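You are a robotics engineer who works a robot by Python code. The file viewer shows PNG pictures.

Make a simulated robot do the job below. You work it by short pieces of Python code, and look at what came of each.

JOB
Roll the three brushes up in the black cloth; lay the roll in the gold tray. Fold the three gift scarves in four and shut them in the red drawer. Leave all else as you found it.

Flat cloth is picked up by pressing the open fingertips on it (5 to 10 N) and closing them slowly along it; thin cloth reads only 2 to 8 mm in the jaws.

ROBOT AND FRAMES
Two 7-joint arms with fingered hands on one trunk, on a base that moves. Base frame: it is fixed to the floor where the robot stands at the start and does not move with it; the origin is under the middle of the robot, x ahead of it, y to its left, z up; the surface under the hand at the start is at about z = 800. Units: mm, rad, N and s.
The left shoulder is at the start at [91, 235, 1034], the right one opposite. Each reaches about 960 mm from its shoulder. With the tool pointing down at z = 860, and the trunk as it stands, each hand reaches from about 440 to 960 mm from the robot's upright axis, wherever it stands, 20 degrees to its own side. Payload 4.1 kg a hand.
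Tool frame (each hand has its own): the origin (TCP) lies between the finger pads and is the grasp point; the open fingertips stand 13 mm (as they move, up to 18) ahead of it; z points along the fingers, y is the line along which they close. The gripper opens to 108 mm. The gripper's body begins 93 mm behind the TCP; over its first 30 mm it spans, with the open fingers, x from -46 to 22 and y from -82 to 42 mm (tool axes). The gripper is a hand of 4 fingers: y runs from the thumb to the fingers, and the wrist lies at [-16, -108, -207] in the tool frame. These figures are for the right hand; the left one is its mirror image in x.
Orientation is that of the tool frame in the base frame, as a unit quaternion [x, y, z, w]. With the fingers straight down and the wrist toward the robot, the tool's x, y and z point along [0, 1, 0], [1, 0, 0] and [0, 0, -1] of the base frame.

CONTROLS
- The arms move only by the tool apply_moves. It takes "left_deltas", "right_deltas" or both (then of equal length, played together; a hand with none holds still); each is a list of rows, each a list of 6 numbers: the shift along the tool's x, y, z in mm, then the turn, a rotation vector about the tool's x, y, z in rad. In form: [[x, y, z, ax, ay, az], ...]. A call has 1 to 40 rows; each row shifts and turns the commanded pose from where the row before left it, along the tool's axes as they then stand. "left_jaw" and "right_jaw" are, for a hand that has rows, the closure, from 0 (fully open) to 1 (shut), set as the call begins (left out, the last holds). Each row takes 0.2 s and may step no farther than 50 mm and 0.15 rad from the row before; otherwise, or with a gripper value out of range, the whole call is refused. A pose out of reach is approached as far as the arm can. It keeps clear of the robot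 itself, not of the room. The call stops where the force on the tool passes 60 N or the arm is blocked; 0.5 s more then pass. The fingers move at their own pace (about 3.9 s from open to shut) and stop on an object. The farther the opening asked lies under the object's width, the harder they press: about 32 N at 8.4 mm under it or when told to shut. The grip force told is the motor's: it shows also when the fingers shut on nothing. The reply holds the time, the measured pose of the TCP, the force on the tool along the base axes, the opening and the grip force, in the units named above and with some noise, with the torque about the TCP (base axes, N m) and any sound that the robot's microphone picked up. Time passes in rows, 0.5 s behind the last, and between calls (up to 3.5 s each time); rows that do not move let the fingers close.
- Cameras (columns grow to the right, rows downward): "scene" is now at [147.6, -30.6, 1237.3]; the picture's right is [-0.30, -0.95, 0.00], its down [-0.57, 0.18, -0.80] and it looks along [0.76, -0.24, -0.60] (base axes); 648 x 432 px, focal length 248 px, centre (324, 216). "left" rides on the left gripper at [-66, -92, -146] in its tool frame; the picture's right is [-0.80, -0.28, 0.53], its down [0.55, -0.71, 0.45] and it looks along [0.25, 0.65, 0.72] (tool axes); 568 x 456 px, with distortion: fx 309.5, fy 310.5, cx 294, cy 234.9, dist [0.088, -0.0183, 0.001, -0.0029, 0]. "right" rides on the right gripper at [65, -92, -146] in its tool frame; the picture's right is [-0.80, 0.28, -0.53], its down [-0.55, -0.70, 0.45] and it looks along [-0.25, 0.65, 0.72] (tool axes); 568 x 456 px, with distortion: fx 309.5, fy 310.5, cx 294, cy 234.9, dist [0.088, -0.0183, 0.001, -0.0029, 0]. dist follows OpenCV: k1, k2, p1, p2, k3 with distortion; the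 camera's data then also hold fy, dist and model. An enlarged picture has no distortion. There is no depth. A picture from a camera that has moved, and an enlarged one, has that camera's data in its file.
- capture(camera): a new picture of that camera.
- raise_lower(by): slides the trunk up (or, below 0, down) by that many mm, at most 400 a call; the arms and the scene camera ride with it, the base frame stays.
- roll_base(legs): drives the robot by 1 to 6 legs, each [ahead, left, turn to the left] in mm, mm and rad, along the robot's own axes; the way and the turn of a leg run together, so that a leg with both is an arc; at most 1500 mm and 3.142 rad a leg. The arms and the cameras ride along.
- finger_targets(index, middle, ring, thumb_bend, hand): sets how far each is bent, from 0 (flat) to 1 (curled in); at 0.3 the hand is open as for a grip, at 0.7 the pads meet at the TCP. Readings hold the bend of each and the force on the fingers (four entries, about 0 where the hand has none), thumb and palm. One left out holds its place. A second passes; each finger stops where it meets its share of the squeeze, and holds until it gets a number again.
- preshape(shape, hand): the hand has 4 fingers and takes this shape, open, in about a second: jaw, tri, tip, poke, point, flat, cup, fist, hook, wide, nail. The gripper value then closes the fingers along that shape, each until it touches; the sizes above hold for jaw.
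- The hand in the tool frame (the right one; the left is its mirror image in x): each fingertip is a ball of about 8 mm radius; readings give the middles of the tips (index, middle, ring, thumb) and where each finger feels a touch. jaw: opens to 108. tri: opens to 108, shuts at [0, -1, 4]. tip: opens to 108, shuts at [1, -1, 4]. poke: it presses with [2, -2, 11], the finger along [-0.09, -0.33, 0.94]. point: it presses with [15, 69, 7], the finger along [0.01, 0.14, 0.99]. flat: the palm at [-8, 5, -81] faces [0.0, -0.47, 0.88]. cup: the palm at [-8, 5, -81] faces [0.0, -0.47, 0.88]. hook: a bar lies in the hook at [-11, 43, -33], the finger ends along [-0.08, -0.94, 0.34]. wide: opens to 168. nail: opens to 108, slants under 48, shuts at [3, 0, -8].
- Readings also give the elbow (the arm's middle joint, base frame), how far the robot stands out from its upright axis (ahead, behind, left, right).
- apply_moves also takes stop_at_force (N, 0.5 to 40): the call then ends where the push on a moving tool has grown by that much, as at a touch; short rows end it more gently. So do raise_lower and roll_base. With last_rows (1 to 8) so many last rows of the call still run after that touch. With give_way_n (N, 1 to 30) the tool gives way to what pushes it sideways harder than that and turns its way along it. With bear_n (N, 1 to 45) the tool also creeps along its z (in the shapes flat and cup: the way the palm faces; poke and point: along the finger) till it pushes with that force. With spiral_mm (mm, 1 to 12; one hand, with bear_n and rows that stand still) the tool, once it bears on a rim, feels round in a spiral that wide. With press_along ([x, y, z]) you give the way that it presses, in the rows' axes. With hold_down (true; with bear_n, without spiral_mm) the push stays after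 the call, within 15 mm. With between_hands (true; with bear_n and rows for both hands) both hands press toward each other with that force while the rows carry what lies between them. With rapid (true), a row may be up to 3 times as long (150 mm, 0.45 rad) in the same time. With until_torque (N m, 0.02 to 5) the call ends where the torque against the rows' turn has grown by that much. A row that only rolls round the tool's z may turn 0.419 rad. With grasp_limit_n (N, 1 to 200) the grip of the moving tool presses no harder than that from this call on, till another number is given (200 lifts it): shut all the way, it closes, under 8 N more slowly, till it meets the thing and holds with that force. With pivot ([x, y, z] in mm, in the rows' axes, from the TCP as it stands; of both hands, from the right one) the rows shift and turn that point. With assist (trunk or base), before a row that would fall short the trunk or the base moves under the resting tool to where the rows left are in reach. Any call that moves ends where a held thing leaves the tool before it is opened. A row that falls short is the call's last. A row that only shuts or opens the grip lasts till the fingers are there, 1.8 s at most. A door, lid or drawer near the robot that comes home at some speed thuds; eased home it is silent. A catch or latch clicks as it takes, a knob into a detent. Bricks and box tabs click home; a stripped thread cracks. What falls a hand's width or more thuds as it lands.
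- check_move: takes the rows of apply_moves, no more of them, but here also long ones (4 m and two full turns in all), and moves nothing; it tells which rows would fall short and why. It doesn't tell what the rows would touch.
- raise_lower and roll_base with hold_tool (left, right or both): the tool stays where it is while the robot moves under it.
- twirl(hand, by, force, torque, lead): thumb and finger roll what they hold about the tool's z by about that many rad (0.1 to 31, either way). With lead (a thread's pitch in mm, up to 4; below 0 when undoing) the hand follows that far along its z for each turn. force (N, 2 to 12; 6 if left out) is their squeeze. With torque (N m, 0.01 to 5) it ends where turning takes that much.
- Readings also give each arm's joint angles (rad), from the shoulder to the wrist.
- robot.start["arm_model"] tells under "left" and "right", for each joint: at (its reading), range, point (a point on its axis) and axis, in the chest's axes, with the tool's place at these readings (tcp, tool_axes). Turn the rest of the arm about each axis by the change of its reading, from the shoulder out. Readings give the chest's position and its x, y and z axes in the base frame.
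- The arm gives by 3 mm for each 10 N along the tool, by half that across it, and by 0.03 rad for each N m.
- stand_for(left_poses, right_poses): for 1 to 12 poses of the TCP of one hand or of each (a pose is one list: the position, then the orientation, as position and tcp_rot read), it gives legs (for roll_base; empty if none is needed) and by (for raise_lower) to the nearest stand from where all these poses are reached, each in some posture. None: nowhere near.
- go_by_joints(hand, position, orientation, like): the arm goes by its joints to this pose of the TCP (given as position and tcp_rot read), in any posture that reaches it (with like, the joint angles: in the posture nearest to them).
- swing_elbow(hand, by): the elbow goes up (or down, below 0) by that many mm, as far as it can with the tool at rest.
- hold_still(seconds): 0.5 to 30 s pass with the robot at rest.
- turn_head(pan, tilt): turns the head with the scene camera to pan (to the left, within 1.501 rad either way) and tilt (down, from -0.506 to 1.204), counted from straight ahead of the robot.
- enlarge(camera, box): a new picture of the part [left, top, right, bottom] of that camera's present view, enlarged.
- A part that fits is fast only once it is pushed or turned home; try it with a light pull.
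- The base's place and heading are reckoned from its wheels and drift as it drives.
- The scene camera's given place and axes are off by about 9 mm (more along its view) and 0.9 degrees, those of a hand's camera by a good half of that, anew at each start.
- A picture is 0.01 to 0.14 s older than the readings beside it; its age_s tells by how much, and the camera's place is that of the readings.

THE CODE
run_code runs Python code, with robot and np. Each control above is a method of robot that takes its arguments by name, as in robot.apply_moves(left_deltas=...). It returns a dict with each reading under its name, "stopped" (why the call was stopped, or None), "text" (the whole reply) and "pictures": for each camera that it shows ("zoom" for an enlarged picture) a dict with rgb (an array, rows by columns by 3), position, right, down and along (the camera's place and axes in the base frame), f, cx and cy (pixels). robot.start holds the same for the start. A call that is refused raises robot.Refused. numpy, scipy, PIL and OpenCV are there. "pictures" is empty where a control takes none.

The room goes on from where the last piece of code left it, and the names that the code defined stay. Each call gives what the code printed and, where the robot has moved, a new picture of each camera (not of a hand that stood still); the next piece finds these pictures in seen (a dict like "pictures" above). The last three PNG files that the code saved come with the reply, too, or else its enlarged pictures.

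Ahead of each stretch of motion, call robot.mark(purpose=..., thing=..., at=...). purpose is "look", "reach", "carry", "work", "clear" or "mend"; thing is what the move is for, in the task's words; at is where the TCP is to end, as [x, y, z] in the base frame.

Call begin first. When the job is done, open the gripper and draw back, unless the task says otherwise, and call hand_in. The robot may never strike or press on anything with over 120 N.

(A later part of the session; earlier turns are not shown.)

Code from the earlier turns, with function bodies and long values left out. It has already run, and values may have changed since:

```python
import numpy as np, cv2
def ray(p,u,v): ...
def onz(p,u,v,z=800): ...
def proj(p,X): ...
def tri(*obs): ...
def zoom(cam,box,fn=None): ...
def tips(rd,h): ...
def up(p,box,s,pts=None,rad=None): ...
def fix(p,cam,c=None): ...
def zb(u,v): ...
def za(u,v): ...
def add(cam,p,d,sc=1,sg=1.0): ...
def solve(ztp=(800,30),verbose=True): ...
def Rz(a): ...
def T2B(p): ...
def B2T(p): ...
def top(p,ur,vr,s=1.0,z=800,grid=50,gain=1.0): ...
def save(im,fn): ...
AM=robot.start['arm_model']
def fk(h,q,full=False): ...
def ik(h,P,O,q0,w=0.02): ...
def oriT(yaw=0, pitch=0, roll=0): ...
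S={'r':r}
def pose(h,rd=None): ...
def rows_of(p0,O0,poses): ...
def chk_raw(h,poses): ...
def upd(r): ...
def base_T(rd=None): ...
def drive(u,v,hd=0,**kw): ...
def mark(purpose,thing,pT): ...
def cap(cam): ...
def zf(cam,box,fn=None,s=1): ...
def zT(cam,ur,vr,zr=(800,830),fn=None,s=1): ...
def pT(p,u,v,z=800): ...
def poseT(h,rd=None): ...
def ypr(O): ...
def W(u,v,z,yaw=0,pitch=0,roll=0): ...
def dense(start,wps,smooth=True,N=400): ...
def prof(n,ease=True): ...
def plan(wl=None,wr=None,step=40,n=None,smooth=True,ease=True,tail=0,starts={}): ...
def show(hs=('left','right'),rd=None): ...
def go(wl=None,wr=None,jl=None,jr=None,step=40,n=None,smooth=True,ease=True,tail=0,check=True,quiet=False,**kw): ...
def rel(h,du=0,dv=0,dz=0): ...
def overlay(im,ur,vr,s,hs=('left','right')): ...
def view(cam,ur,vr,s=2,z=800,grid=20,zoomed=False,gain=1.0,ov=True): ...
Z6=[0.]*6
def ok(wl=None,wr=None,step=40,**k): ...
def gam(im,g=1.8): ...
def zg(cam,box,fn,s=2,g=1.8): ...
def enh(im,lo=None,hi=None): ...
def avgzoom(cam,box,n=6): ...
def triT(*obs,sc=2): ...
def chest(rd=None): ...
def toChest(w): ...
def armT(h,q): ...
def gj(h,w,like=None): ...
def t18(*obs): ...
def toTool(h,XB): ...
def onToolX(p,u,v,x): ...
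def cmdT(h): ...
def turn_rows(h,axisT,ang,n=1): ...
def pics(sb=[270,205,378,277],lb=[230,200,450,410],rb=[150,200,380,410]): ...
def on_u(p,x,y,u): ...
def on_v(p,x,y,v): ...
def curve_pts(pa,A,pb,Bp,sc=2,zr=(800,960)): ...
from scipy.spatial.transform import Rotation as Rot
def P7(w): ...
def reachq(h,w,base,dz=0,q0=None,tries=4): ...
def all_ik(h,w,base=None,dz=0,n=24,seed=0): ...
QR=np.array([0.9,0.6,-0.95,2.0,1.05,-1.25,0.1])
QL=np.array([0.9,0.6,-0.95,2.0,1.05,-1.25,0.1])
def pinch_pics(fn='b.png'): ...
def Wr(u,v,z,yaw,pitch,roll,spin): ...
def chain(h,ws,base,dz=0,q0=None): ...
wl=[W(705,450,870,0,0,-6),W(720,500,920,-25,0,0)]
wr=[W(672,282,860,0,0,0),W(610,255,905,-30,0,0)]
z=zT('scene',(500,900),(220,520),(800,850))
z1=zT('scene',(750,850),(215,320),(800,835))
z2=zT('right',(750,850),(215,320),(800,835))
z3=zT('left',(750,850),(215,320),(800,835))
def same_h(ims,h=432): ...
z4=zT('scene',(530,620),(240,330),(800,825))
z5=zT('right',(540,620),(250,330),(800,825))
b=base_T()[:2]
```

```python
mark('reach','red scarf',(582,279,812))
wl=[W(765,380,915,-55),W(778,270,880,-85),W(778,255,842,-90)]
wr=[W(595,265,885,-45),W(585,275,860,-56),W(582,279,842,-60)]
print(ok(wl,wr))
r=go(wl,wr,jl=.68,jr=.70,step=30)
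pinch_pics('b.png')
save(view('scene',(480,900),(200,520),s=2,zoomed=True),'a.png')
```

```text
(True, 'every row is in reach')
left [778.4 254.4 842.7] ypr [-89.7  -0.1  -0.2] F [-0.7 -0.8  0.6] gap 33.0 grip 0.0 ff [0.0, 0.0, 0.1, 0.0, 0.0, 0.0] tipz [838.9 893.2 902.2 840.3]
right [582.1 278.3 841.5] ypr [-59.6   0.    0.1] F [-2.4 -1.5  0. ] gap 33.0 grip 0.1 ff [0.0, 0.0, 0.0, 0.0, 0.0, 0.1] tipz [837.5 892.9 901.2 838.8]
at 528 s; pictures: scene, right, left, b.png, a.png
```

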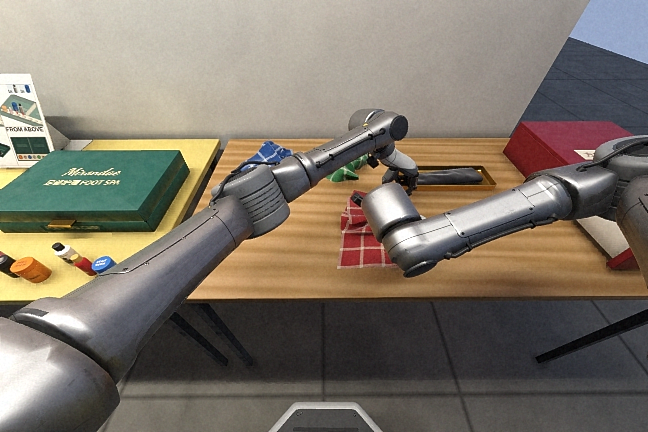

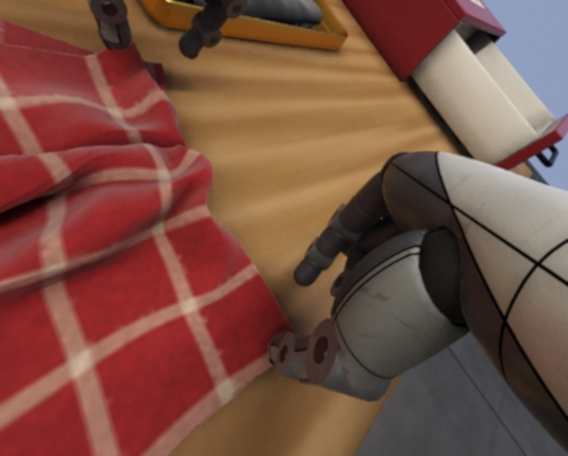

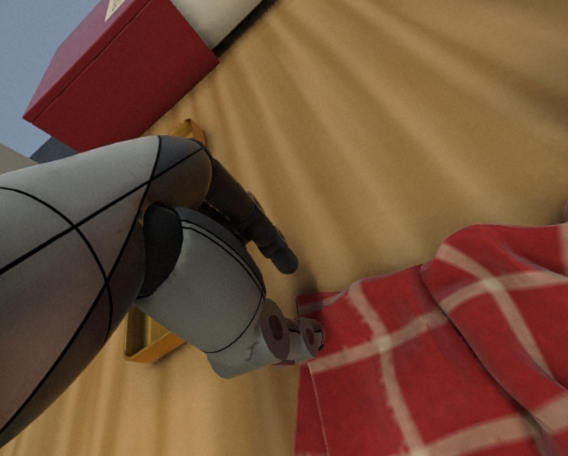

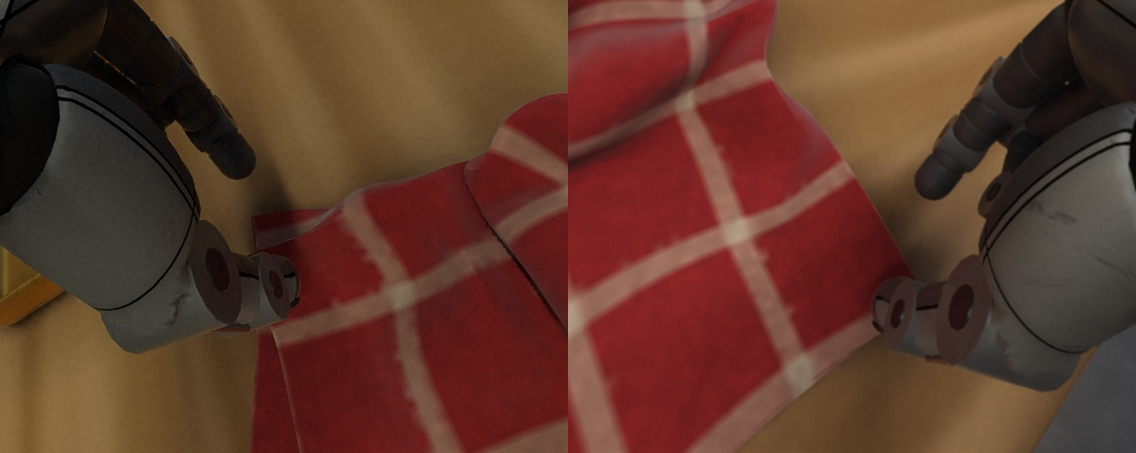

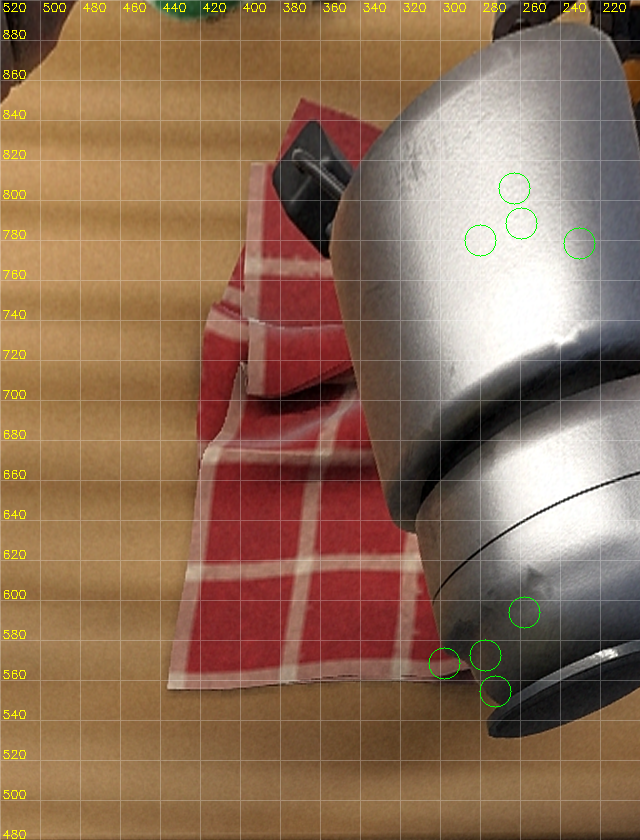

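```python
r=go([W(778,254,811.5,-90)],[W(582,275,812.5,-60)],step=10,tail=2)
pinch_pics('a.png')
```

```text
left [777.8 254.1 812.6] ypr [-90.2  -0.1   0.2] F [-0.1 -0.4  3.3] gap 34.1 grip 0.0 ff [1.1, 0.0, 0.0, 0.0, 0.1, 0.1] tipz [809.3 863.1 872.3 810.3]
right [582.  275.8 813.8] ypr [-60.   -0.2   0.1] F [-2.5 -1.9  5.7] gap 34.1 grip 0.0 ff [0.1, 0.1, 0.0, 0.1, 0.1, 0.0] tipz [809.7 865.2 873.6 810.5]
at 530 s; pictures: scene, right, left, a.png
```

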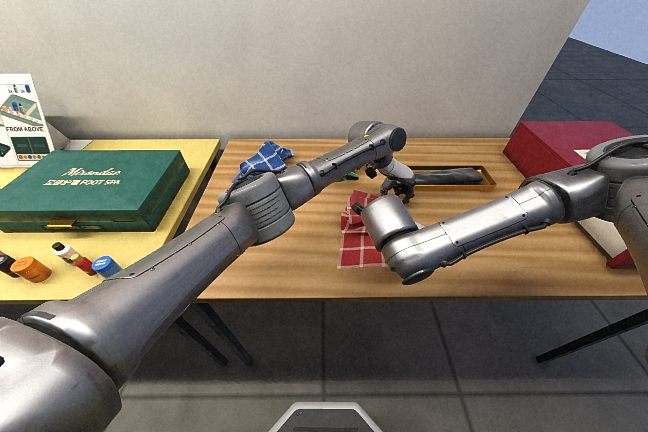

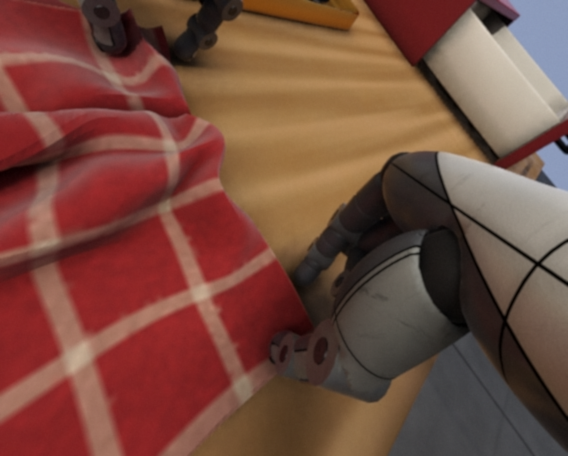

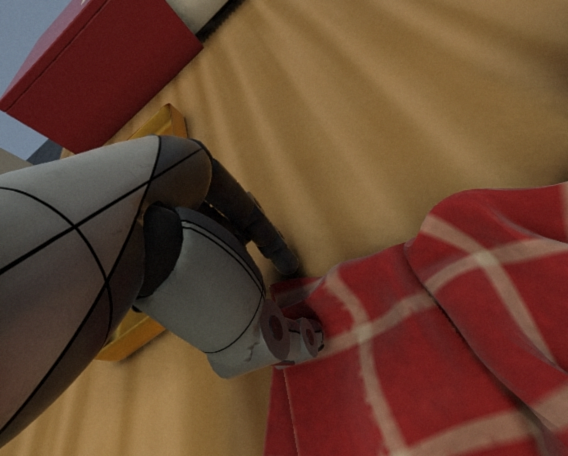

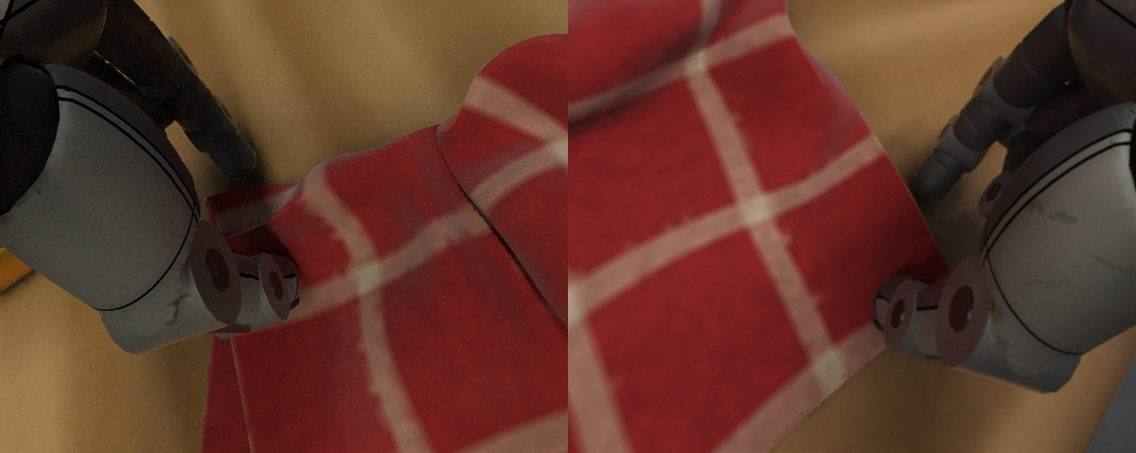

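```python
r=upd(robot.apply_moves(left_deltas=[Z6]*10,right_deltas=[Z6]*10,left_jaw=1,right_jaw=1,grasp_limit_n=25));show(['left','right'])
pinch_pics('a.png')
mark('work','red scarf',(570,275,840))
r=go([W(782,254,842,-90)],[W(574,276,842,-60)],step=12,tail=1)
pinch_pics('b.png')
```

```text
left [777.5 253.9 815.5] ypr [-90.1  -0.    0.2] F [ 0.7 -0.3  7.6] gap 0.0 grip 25.1 ff [0.0, 0.0, 0.1, 0.0, 0.0, 0.1] tipz [811.1 878.2 886.6 811.5]
right [581.8 276.2 814.7] ypr [-59.7  -0.1   0. ] F [-13.6  48.4  16.4] gap 0.0 grip 25.0 ff [0.0, 0.1, 0.0, 0.0, 0.0, 0.1] tipz [810.3 878.8 885.9 810.6]
left [782.9 254.  838.6] ypr [-90.1  -0.    0.1] F [ 0.4 -0.4  0.8] gap 0.0 grip 25.5 ff [0.0, 0.0, 0.0, 0.1, 0.0, 0.0] tipz [833.7 902.1 909.7 834.6]
right [574.3 275.  839.9] ypr [-60.    0.1  -0.2] F [-1.  -3.4  0.4] gap 0.0 grip 25.2 ff [0.0, 0.1, 0.0, 0.1, 0.0, 0.0] tipz [836.2 904.  911.2 835.8]
at 535 s; pictures: scene, right, left, a.png, b.png
```

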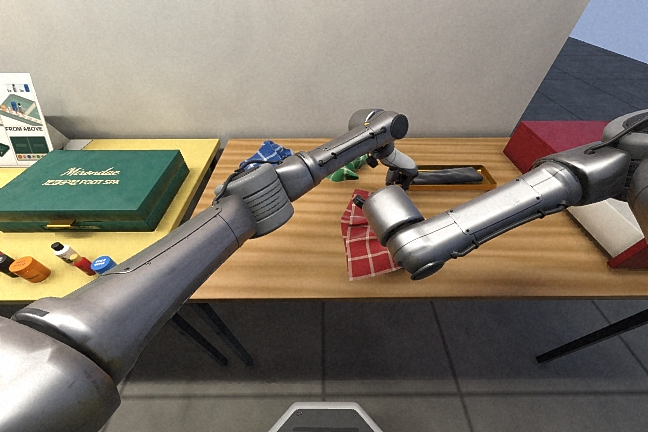

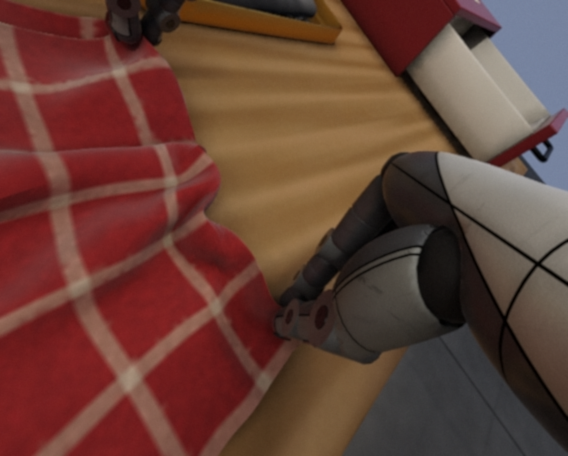

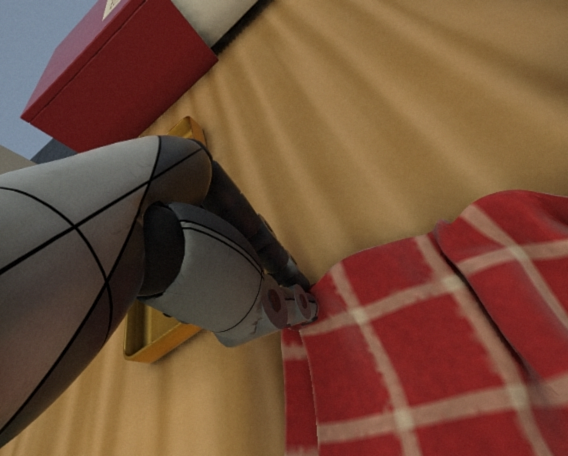

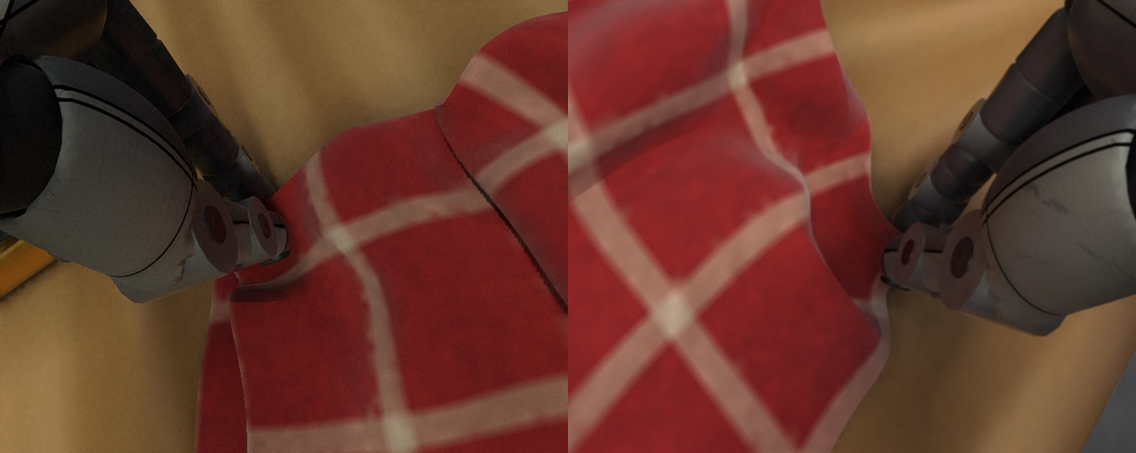

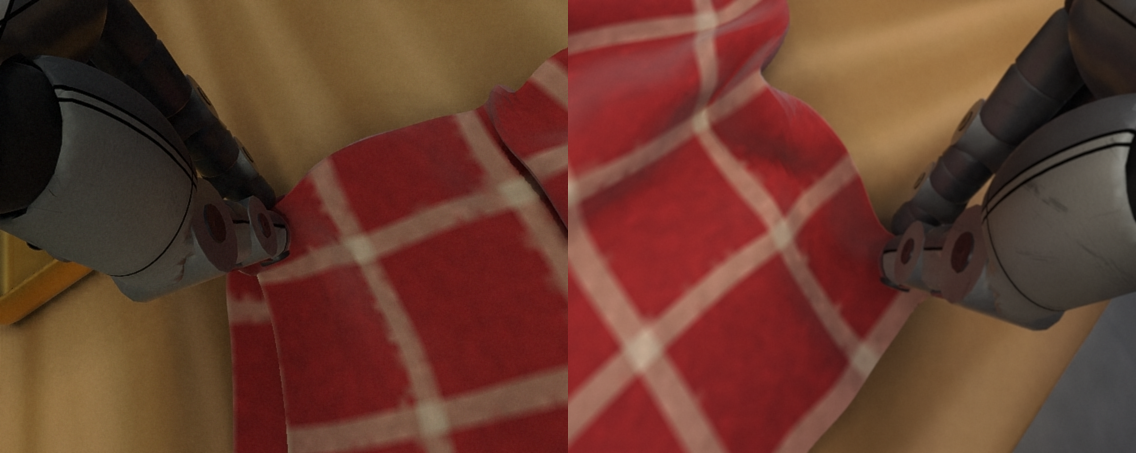

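```python
def margins(h,ws,base,dz=0,q0=None):
    q=np.array(q0);out=[]
    for i,w in enumerate(ws):
        q,e,m=reachq(h,w,base,dz,q,tries=4 if i==0 else 1);out.append((round(e,1),round(m.min(),2),int(m.argmin()+1)))
    return out
for bu in (-60,-100,-140):
  for d in (100,160,220,280):
    base=(bu,150);vL=150+d
    R_=[Wr(465,vL-18,803,0,72,0,0),Wr(470,vL-90,920,0,72,0,30),Wr(470,vL-165,945,0,72,0,50),Wr(470,vL-240,915,0,72,0,75),Wr(465,vL-312,815,0,72,0,100)]
    L_=[W(600,vL-20,816),W(600,vL-165,945),W(600,vL-310,822)]
    print(bu,d,'R',margins('right',R_,base,0,QR),'L',margins('left',L_,base,0,QL))
```

```text
-60 100 R [(np.float64(0.0), np.float64(0.53), 2), (np.float64(0.0), np.float64(0.49), 2), (np.float64(0.0), np.float64(0.49), 6), (np.float64(0.0), np.float64(0.46), 6), (np.float64(0.0), np.float64(0.31), 7)] L [(np.float64(0.0), np.float64(0.4), 6), (np.float64(0.0), np.float64(0.16), 6), (np.float64(0.0), np.float64(0.42), 2)]
-60 160 R [(np.float64(0.0), np.float64(0.41), 2), (np.float64(0.0), np.float64(0.38), 6), (np.float64(0.0), np.float64(0.31), 6), (np.float64(0.0), np.float64(0.28), 6), (np.float64(0.0), np.float64(0.23), 7)] L [(np.float64(0.0), np.float64(0.43), 6), (np.float64(0.0), np.float64(0.13), 6), (np.float64(0.0), np.float64(0.45), 6)]
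-60 220 R [(np.float64(0.0), np.float64(0.27), 2), (np.float64(0.0), np.float64(0.15), 6), (np.float64(0.0), np.float64(0.06), 6), (np.float64(0.0), np.float64(0.04), 6), (np.float64(0.0), np.float64(0.14), 7)] L [(np.float64(0.0), np.float64(0.49), 6), (np.float64(0.0), np.float64(0.14), 6), (np.float64(0.0), np.float64(0.39), 6)]
-60 280 R [(np.float64(0.0), np.float64(0.09), 2), (np.float64(0.0), np.float64(0.15), 2), (np.float64(0.0), np.float64(0.13), 6), (np.float64(0.0), np.float64(0.09), 6), (np.float64(0.0), np.float64(0.13), 7)] L [(np.float64(0.0), np.float64(0.55), 4), (np.float64(0.0), np.float64(0.17), 6), (np.float64(0.0), np.float64(0.38), 6)]
-100 100 R [(np.float64(0.0), np.float64(0.55), 2), (np.float64(0.0), np.float64(0.5), 6), (np.float64(0.0), np.float64(0.44), 6), (np.float64(0.0), np.float64(0.42), 6), (np.float64(0.0), np.float64(0.29), 7)] L [(np.float64(0.0), np.float64(0.49), 6), (np.float64(0.0), np.float64(0.26), 6), (np.float64(0.0), np.float64(0.4), 2)]
-100 160 R [(np.float64(0.0), np.float64(0.41), 2), (np.float64(0.0), np.float64(0.4), 6), (np.float64(0.0), np.float64(0.33), 6), (np.float64(0.0), np.float64(0.3), 6), (np.float64(0.0), np.float64(0.23), 7)] L [(np.float64(0.0), np.float64(0.52), 6), (np.float64(0.0), np.float64(0.24), 6), (np.float64(0.0), np.float64(0.52), 2)]
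-100 220 R [(np.float64(0.0), np.float64(0.28), 2), (np.float64(0.0), np.float64(0.08), 6), (np.float64(0.0), np.float64(0.02), 6), (np.float64(0.0), np.float64(0.02), 6), (np.float64(0.0), np.float64(0.1), 7)] L [(np.float64(0.0), np.float64(0.57), 6), (np.float64(0.0), np.float64(0.24), 6), (np.float64(0.0), np.float64(0.5), 6)]
-100 280 R [(np.float64(0.0), np.float64(0.08), 2), (np.float64(0.0), np.float64(0.16), 2), (np.float64(0.0), np.float64(0.17), 6), (np.float64(0.0), np.float64(0.13), 6), (np.float64(0.0), np.float64(0.12), 7)] L [(np.float64(0.0), np.float64(0.63), 6), (np.float64(0.0), np.float64(0.27), 6), (np.float64(0.0), np.float64(0.48), 6)]
-140 100 R [(np.float64(0.0), np.float64(0.56), 2), (np.float64(0.0), np.float64(0.45), 6), (np.float64(0.0), np.float64(0.39), 6), (np.float64(0.0), np.float64(0.38), 6), (np.float64(0.0), np.float64(0.24), 7)] L [(np.float64(0.0), np.float64(0.59), 6), (np.float64(0.0), np.float64(0.38), 6), (np.float64(0.0), np.float64(0.33), 2)]
-140 160 R [(np.float64(0.0), np.float64(0.42), 2), (np.float64(0.0), np.float64(0.35), 6), (np.float64(0.0), np.float64(0.28), 6), (np.float64(0.0), np.float64(0.26), 6), (np.float64(0.0), np.float64(0.18), 7)] L [(np.float64(0.0), np.float64(0.6), 6), (np.float64(0.0), np.float64(0.35), 6), (np.float64(0.0), np.float64(0.48), 2)]
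-140 220 R [(np.float64(0.0), np.float64(0.27), 2), (np.float64(0.0), np.float64(0.17), 6), (np.float64(0.0), np.float64(0.08), 6), (np.float64(0.0), np.float64(0.06), 6), (np.float64(0.0), np.float64(0.07), 7)] L [(np.float64(0.0), np.float64(0.64), 6), (np.float64(0.0), np.float64(0.34), 6), (np.float64(0.0), np.float64(0.6), 2)]
-140 280 R [(np.float64(0.0), np.float64(0.07), 2), (np.float64(0.0), np.float64(0.19), 2), (np.float64(0.0), np.float64(0.14), 6), (np.float64(0.0), np.float64(0.11), 6), (np.float64(0.0), np.float64(0.09), 7)] L [(np.float64(0.0), np.float64(0.7), 6), (np.float64(0.0), np.float64(0.36), 6), (np.float64(0.0), np.float64(0.58), 6)]
at 535 s; pictures: none, as the robot has not moved
```

```python
mark('carry','red scarf',(660,400,995))
wl=[];wr=[]
for (cu,cv,z,th,hs,yl,yr) in [(678,268,900,-4,120,-88,-58),(676,280,965,8,130,-76,-47),(672,315,992,35,132,-52,-24),(666,360,995,63,133,-25,2),(660,400,995,90,134,0,25)]:
    d=np.array([np.cos(np.radians(th)),np.sin(np.radians(th))])*hs
    wl.append(W(cu+d[0],cv+d[1],z,yl));wr.append(W(cu-d[0],cv-d[1],z,yr))
print(ok(wl,wr,step=30))
r=go(wl,wr,step=30)
z=zT('scene',(620,700),(220,580),(820,1020));save(z['rgb'],'a.png')
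pinch_pics('b.png')
```

```text
(False, 'right hand would fall short: row 4, 5, 6, 7, 8, 9, 10 (row 4: joint 4, 6 at its end (1 is at the shoulder); short by 20.0 mm and 0.017 rad; another posture of the arm reaches the last pose; with assis')
right hand would fall short: row 4, 5, 6, 7, 8, 9, 10 (row 4: joint 4, 6 at its end (1 is at the shoulder); short by 20.0 mm and 0.017 rad; another posture of the arm reaches the last pose; with assist the robot looks for a place from which the rows are in reach)
left fingertips at the last pose, as now bent (base frame): [[790.0, 319.0, 989.0], [786.0, 333.0, 1058.0], [790.0, 350.0, 1065.0], [777.0, 324.0, 990.0]]
right fingertips at the last pose, as now bent (base frame): [[711.0, 68.0, 991.0], [707.0, 56.0, 1059.0], [708.0, 38.0, 1066.0], [698.0, 65.0, 991.0]]
Traceback (most recent call last):
  File "code167", line 8, in <module>
    r=go(wl,wr,step=30)
  File "code12", line 44, in go
    if 'short' in c['text'] and 'assist' not in kw: print(c['text']);raise RuntimeError('would fall short')
                                                                     ^^^^^^^^^^^^^^^^^^^^^^^^^^^^^^^^^^^^^^
RuntimeError: would fall short
at 535 s; pictures: scene
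```

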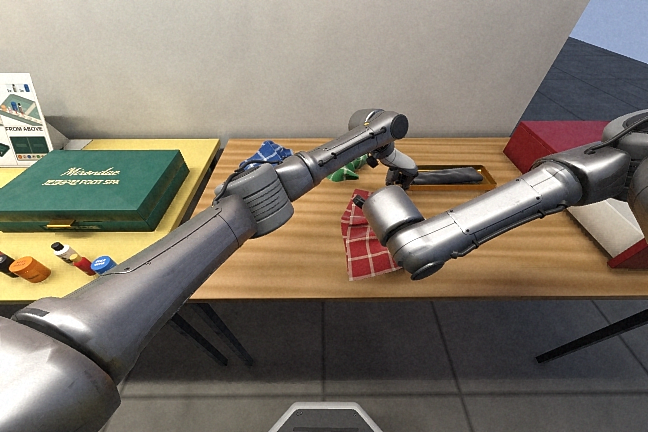

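```python
def pairpath(L):
    wl=[];wr=[]
    for (cu,cv,z,th,hs,yl,yr,pl,pr) in L:
        d=np.array([np.cos(np.radians(th)),np.sin(np.radians(th))])*hs
        wl.append(W(cu+d[0],cv+d[1],z,yl,pl));wr.append(W(cu-d[0],cv-d[1],z,yr,pr))
    return wl,wr
cands=[[(700,272,900,2,118,-82,-45,0,5),(705,290,960,20,130,-65,-25,5,10),(700,325,988,45,132,-42,-5,10,15),(690,365,992,68,133,-20,10,12,15),(680,400,992,90,134,0,25,15,15)],
       [(700,272,900,2,118,-82,-45,0,0),(715,290,960,20,130,-65,-25,0,0),(715,325,988,45,132,-42,-5,0,0),(715,365,992,68,133,-20,10,0,0),(715,400,992,90,134,0,25,0,0)]]
for L in cands: print(ok(*pairpath(L),step=30))
```

```text
(False, 'right hand would fall short: row 5, 6, 7, 8, 9, 10, 11, 12 (row 5: joint 4, 6 at its end (1 is at the shoulder); short by 15.0 mm and 0.07 rad; another posture of the arm reaches the last pose; with a')
(False, 'right hand would fall short: row 5, 6, 7, 8, 9 (row 5: joint 4, 6 at its end (1 is at the shoulder); short by 14.0 mm and 0.07 rad; another posture of the arm reaches the last pose; with assist the ro')
at 535 s; pictures: scene
```

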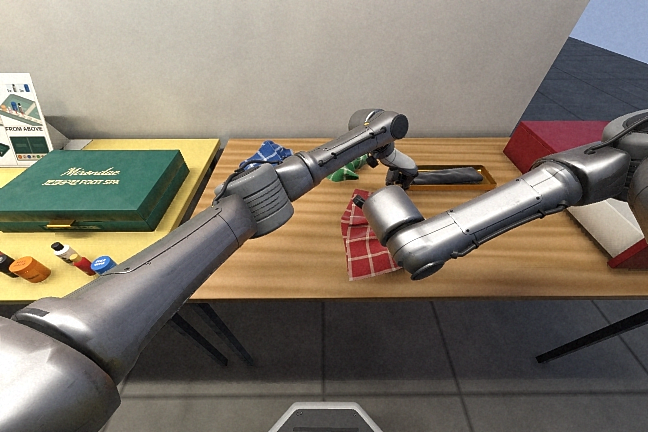

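```python
print(np.round(S['r']['right_joint angles'],2), np.round(S['r']['left_joint angles'],2), AM['right']['range'], S['r'].get('chest position'))
print([k for k in S['r'].keys()])
b=base_T()[:2]
for L in cands:
    wl,wr=pairpath(L);chain('right',wr,b);print()
```

```text
[ 1.41  0.88 -1.7   2.44  1.09 -1.89  2.93] [ 1.33 -0.01 -0.86  0.82  1.4  -1.16 -0.68] [[-1.15192, 2.96706], [-0.40143, 2.56563], [-2.56563, 2.56563], [0.03491, 2.51327], [-2.86234, 2.86234], [-2.00713, 2.00713], [-3.00197, 3.00197]] [220.4, 417.8, 1137.9]
['stopped', 'text', 'time', 'left_position', 'left_tcp_rot', 'left_ft_force', 'left_moment', 'left_finger_gap', 'left_grasp_force', 'left_shape', 'left_bend', 'left_finger forces', 'left_fingertips', 'left_joint angles', 'left_elbow', 'right_position', 'right_tcp_rot', 'right_ft_force', 'right_moment', 'right_finger_gap', 'right_grasp_force', 'right_shape', 'right_bend', 'right_finger forces', 'right_fingertips', 'right_joint angles', 'right_elbow', "left joints allow a turn about the tool's z of", "right joints allow a turn about the tool's z of", 'trunk travel left (down, up)', 'robot x, y, heading', 'stands out', 'chest position', 'chest axes', 'head pan, tilt', 'pictures']
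   r [582. 268. 900.] e=11.5 m=0.02(j4) [ 1.39  0.95 -1.56  2.49  0.99 -1.99  2.6 ] elb [ 496.   15. 1159.]
   r [583. 246. 960.] e=45.8 m=0.02(j6) [ 1.14  1.04 -1.13  2.49  0.83 -1.99  1.95] elb [ 453.  -34. 1110.]
   r [607. 232. 988.] e=5.6 m=0.02(j6) [ 0.67 -0.38  0.18  2.45 -0.54 -1.99 -0.34] elb [381. 387. 865.]
   r [640. 242. 992.] e=15.2 m=0.02(j2) [ 0.74 -0.38  0.33  2.39 -0.31 -1.99 -0.49] elb [398. 388. 879.]
   r [680. 266. 992.] e=21.1 m=0.02(j6) [ 0.82 -0.38  0.45  2.25 -0.11 -1.99 -0.62] elb [416. 391. 897.]

   r [582. 268. 900.] e=7.3 m=0.02(j4) [ 1.27  0.98 -1.4   2.49  1.01 -1.99  2.51] elb [ 481.   -5. 1133.]
   r [593. 246. 960.] e=19.4 m=0.02(j4) [ 1.02  1.04 -0.92  2.49  0.95 -1.99  1.87] elb [ 439.  -44. 1085.]
   r [622. 232. 988.] e=0.0 m=0.02(j4) [ 0.84  1.06 -0.63  2.49  0.89 -1.82  1.37] elb [ 403.  -66. 1052.]
   r [665. 242. 992.] e=0.0 m=0.17(j4) [ 0.85  1.06 -0.61  2.34  0.96 -1.61  1.04] elb [ 408.  -63. 1054.]
   r [715. 266. 992.] e=0.0 m=0.37(j4) [ 0.92  0.98 -0.62  2.14  1.05 -1.46  0.71] elb [ 433.  -40. 1054.]
at 535 s; pictures: none, as the robot has not moved
```

```python
wr=[W(605,266,885,-50),W(650,255,945,-28),W(690,252,985,-5),W(710,258,992,12),W(715,266,992,25)]
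wl=[W(826,290,885,-80),W(860,395,945,-55),W(830,475,985,-32),W(770,518,992,-13),W(715,534,992,0)]
print([round(np.linalg.norm(a[0]-b_[0])) for a,b_ in zip(wl,wr)])
a=plan(wl,wr,30,None,True,True,0)
# separation along the planned rows
def rows_T(h,rows):
    p,O=poseT(h);out=[]
    for d in rows:
        p=p+O@np.array(d[:3]);O=O@Rot.from_rotvec(d[3:]).as_matrix();out.append(p)
    return np.array(out)
print(np.round(np.linalg.norm(rows_T('left',a['left_deltas'])-rows_T('right',a['right_deltas']),axis=1)))
print(ok(wl,wr,step=30))
```

```text
[222, 252, 263, 267, 268]
[211. 212. 215. 218. 221. 228. 237. 245. 250. 253. 257. 260. 263. 265. 265. 266. 267. 267. 268. 268.]
(True, 'every row is in reach')
at 535 s; pictures: scene
```

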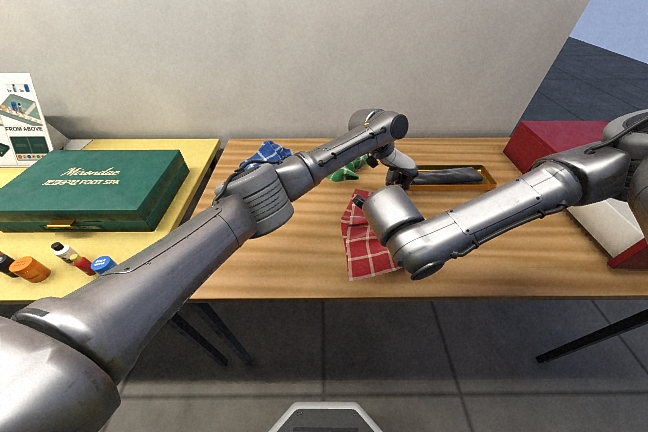

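```python
mark('carry','red scarf',(715,400,992))
r=go(wl,wr,step=30,tail=2)
z=zT('scene',(680,740),(220,580),(820,1020));save(z['rgb'],'a.png')
```

```text
left [714.3 534.5 990. ] ypr [ 0.2 -0.2 -0.3] F [-0.5 -2.8  0.4] gap 0.0 grip 25.3 ff [0.1, 0.1, 0.0, 0.0, 0.0, 0.1] tipz [ 985.1 1053.5 1060.9  986. ]
right [714.9 265.3 991.7] ypr [24.6  0.2 -0. ] F [-0.5 -3.8  0.7] gap 0.0 grip 25.5 ff [0.1, 0.0, 0.0, 0.0, 0.0, 0.0] tipz [ 988.  1055.8 1062.9  987.5]
at 541 s; pictures: scene, right, left, a.png
```

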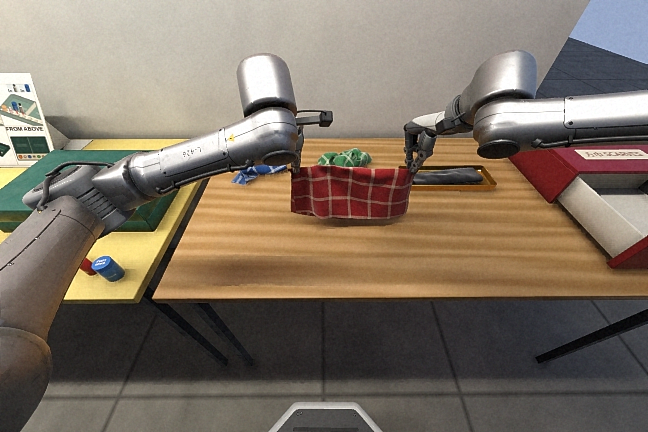

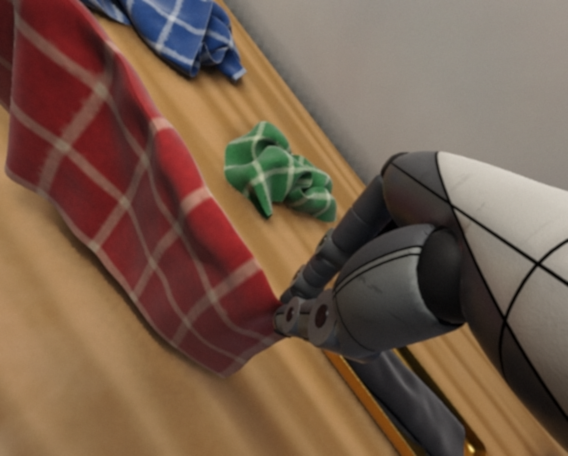

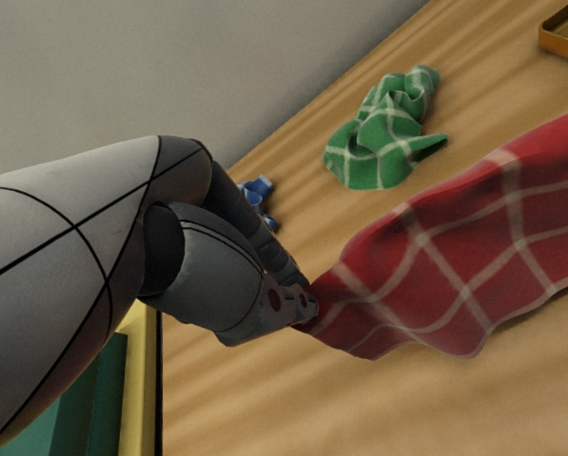

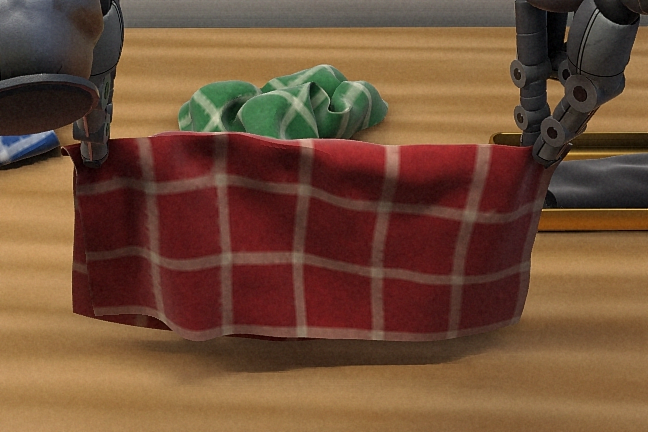

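```python
z1=zT('scene',(690,740),(450,580),(820,1010));z2=zT('right',(690,740),(450,580),(810,1010));z3=zT('left',(690,740),(240,580),(810,1000))
def hs_(*zs): 
    H=max(z['rgb'].shape[0] for z in zs)
    return np.hstack([np.pad(z['rgb'],((0,H-z['rgb'].shape[0]),(0,0),(0,0))) for z in zs])
save(hs_(z1,z2,z3),'a.png')
```

```text
at 544 s; pictures: a.png
```

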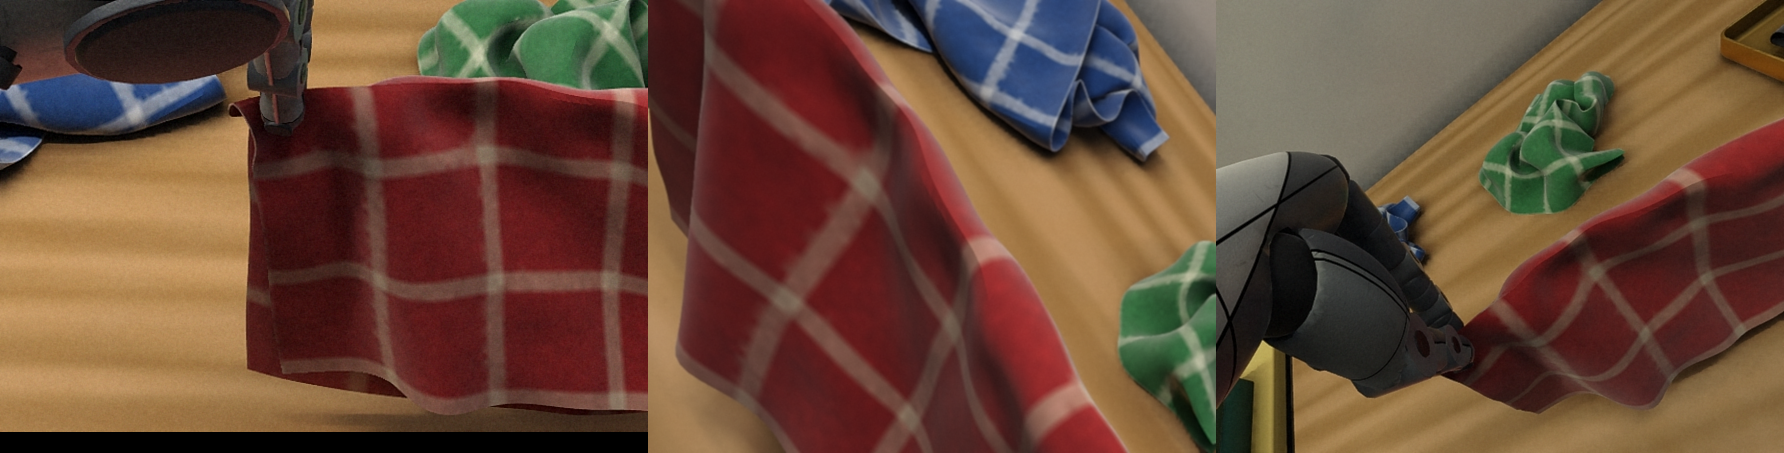

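```python
mark('carry','red scarf',(587,185,820))
r=drive(-100,250,0);show(['left','right'])
def pair(u,vc,z,hs,yl=0,yr=0,pl=0,pr=None,rl=0,rr=0):
    return W(u,vc+hs,z,yl,pl,rl),W(u,vc-hs,z,yr,pl if pr is None else pr,rr)
P=[pair(470,185,975,140,0,20),pair(452,185,935,142,0,15),pair(455,185,905,143,0,12)]
wl=[p[0] for p in P];wr=[p[1] for p in P]
print(ok(wl,wr,step=25))
P2=[pair(490,185,893,143,0,12),pair(540,185,862,143,0,12),pair(583,185,822,143,0,12)]
print(ok(wl+[p[0] for p in P2],wr+[p[1] for p in P2],step=25))
```

```text
base [-98.  249.    0.5]
left [528.2 325.3 990. ] ypr [ 0.7 -0.2 -0.4] F [-0.3 -0.1 -0.1] gap 0.0 grip 24.8 ff [0.0, 0.0, 0.0, 0.0, 0.1, 0.0] tipz [ 985.1 1053.4 1060.8  986. ]
right [530.6  55.9 991.6] ypr [25.1  0.2 -0. ] F [-3.9 -2.4  1.2] gap 0.0 grip 24.9 ff [0.1, 0.0, 0.1, 0.0, 0.1, 0.1] tipz [ 987.9 1055.7 1062.8  988. ]
(True, 'every row is in reach')
(True, 'every row is in reach')
at 546 s; pictures: scene, right, left
```

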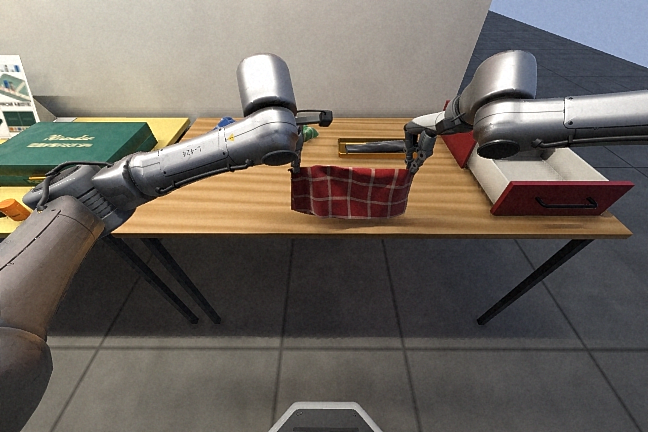

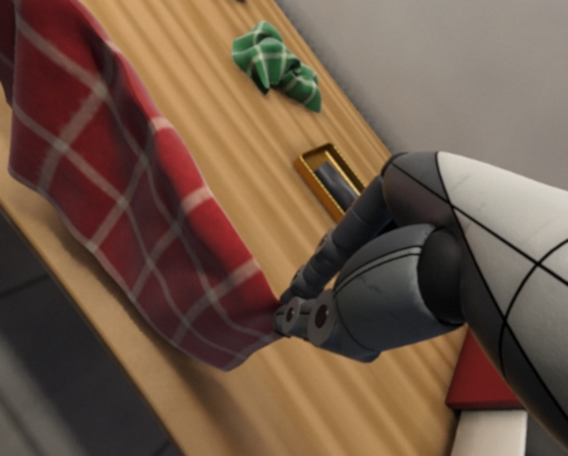

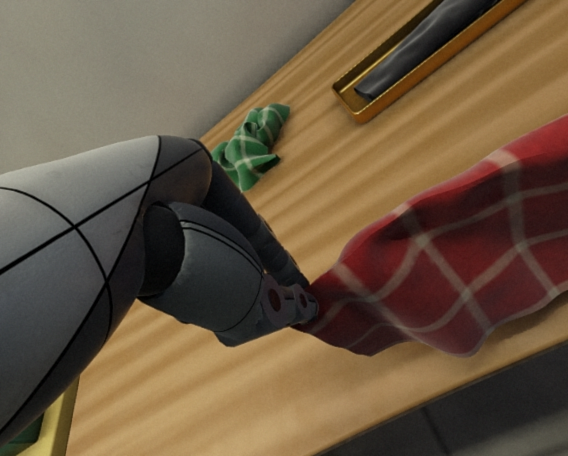

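```python
p=cap('scene')
def edge_u(p,vs,z=800,ur=(440,520)):
    out=[]
    for v in vs:
        us=np.arange(*ur,0.5);uv=proj(p,T2B([[u,v,z] for u in us]))
        val=cv2.remap(p['rgb'].astype(np.float32),uv[:,0].astype(np.float32)[None],uv[:,1].astype(np.float32)[None],cv2.INTER_LINEAR)[0]
        out.append(val[:,0])
    return us,np.array(out)
z=zT('scene',(430,540),(340,520),(770,800));save(z['rgb'],'a.png')
us,val=edge_u(z,[380,420,460,500]);print([(u,int(x)) for u,x in zip(us[::6],val.mean(0)[::6])])
for cam in ('left','right'):
    p=cap(cam)
    for v in ([150,100,50] if cam=='left' else [120,200,300]):
        us,val=edge_u(p,[v]);g=np.gradient(cv2.GaussianBlur(val,(5,1),0)[0]);print(cam,v,us[g.argmax()])
```

```text
[(np.float64(440.0), 33), (np.float64(443.0), 33), (np.float64(446.0), 34), (np.float64(449.0), 32), (np.float64(452.0), 33), (np.float64(455.0), 34), (np.float64(458.0), 33), (np.float64(461.0), 35), (np.float64(464.0), 48), (np.float64(467.0), 48), (np.float64(470.0), 51), (np.float64(473.0), 50), (np.float64(476.0), 51), (np.float64(479.0), 122), (np.float64(482.0), 173), (np.float64(485.0), 165), (np.float64(488.0), 164), (np.float64(491.0), 164), (np.float64(494.0), 168), (np.float64(497.0), 171), (np.float64(500.0), 176), (np.float64(503.0), 182), (np.float64(506.0), 184), (np.float64(509.0), 187), (np.float64(512.0), 189), (np.float64(515.0), 188), (np.float64(518.0), 181)]
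left 150 440.0
left 100 440.0
left 50 440.0
right 120 482.0
right 200 481.5
right 300 492.0
at 548 s; pictures: a.png
```

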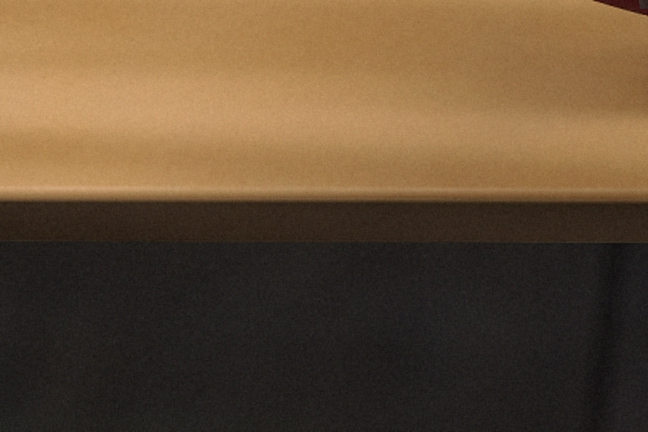

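```python
P=[pair(478,187,975,140,0,20),pair(455,187,940,142,0,15),pair(457,187,908,143,0,12),pair(492,187,893,143,0,12),pair(542,187,862,143,0,12),pair(582,187,822,143,0,12)]
wl=[p[0] for p in P];wr=[p[1] for p in P]
r=go(wl,wr,step=20,tail=1)
z=zT('scene',(440,640),(0,370),(760,830));save(z['rgb'],'a.png')
save(view('scene',(420,660),(-10,390),s=2.5,zoomed=True),'b.png')
```

```text
left [581.6 330.3 822.6] ypr [0.2 0.1 0.1] F [ 0.6 -0.5 -0.1] gap 0.0 grip 24.8 ff [0.0, 0.0, 0.0, 0.0, 0.0, 0.0] tipz [817.7 886.1 893.6 818.6]
right [581.5  44.2 822.5] ypr [11.9 -0.   0.2] F [-0.4 -1.6  1.9] gap 0.0 grip 24.2 ff [0.0, 0.0, 0.0, 0.0, 0.1, 0.0] tipz [818.8 886.6 893.6 818.3]
at 553 s; pictures: scene, right, left, a.png, b.png
```

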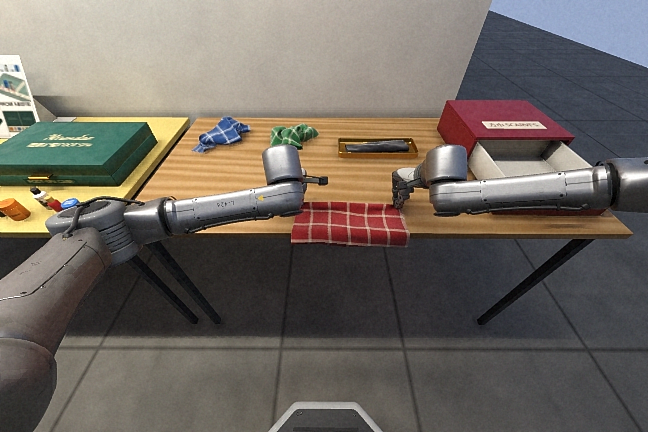

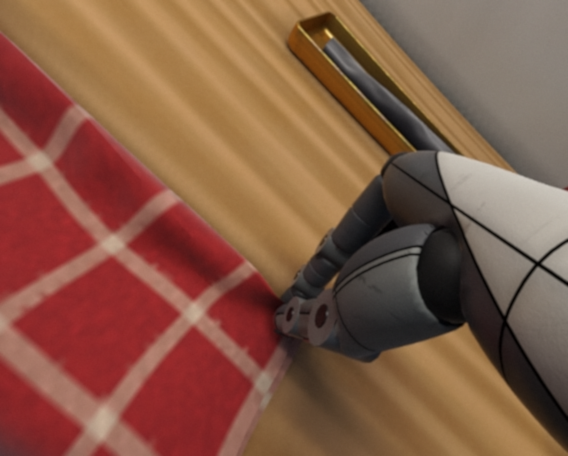

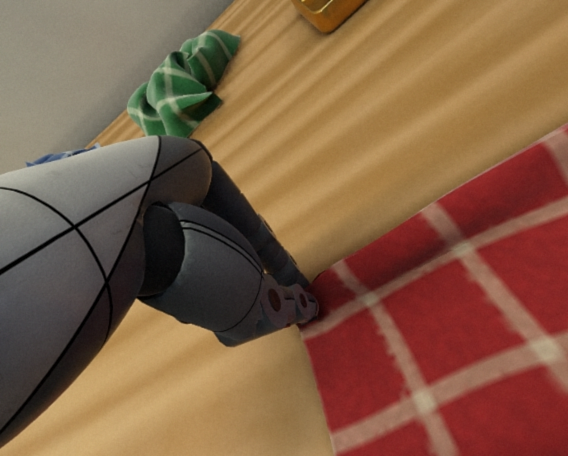

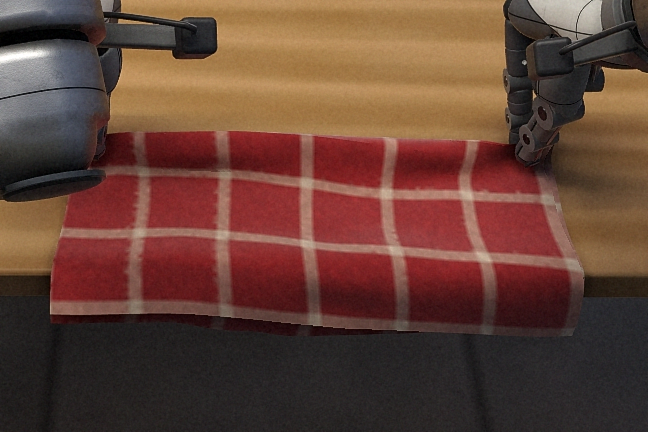

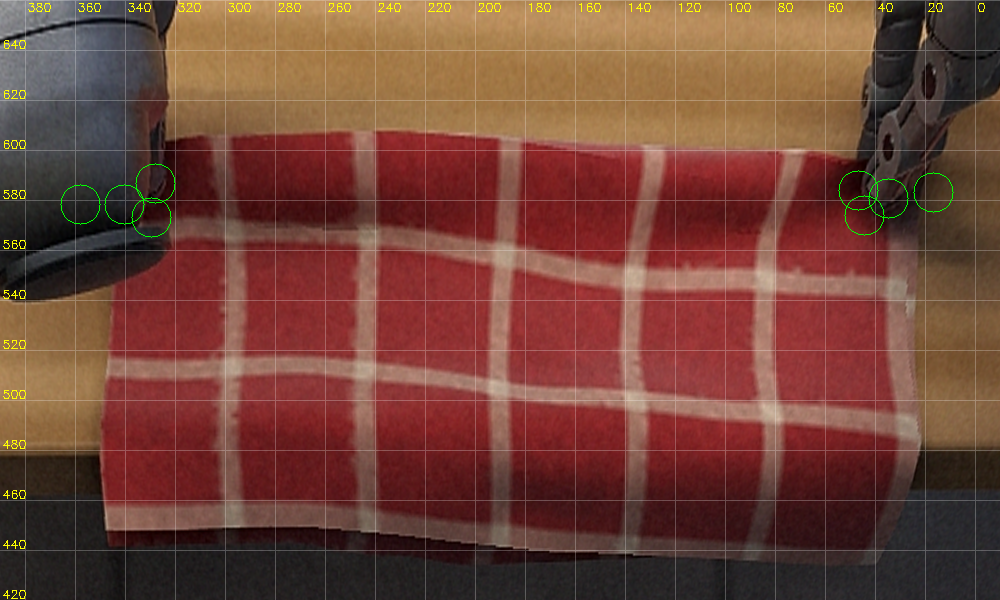

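```python
mark('work','red scarf',(602,44,819))
r=go(None,[W(602,43,819,10)],step=12,quiet=True)
mark('clear','red scarf',(640,43,860))
r=upd(robot.apply_moves(right_deltas=[Z6]*2,right_jaw=.76))
r=go(None,[W(622,43,821,10),W(640,43,828,10),W(648,43,860,10)],step=10)
z=zT('scene',(440,660),(0,370),(760,830));save(z['rgb'],'a.png')
wr=[W(580,60,900,8,20),W(480,130,880,5,48),W(420,250,820,0,68),W(420,330,788,0,72)]
print(ok(None,wr))
```

```text
right [648.3  42.8 859.6] ypr [10.1 -0.2 -0.1] F [-1.  -3.1 -0.8] gap 26.6 grip 0.0 ff [0.0, 0.0, 0.0, 0.0, 0.1, 0.1] tipz [856.  910.2 921.  856.7]
(True, 'every row is in reach')
at 558 s; pictures: scene, right, a.png
```

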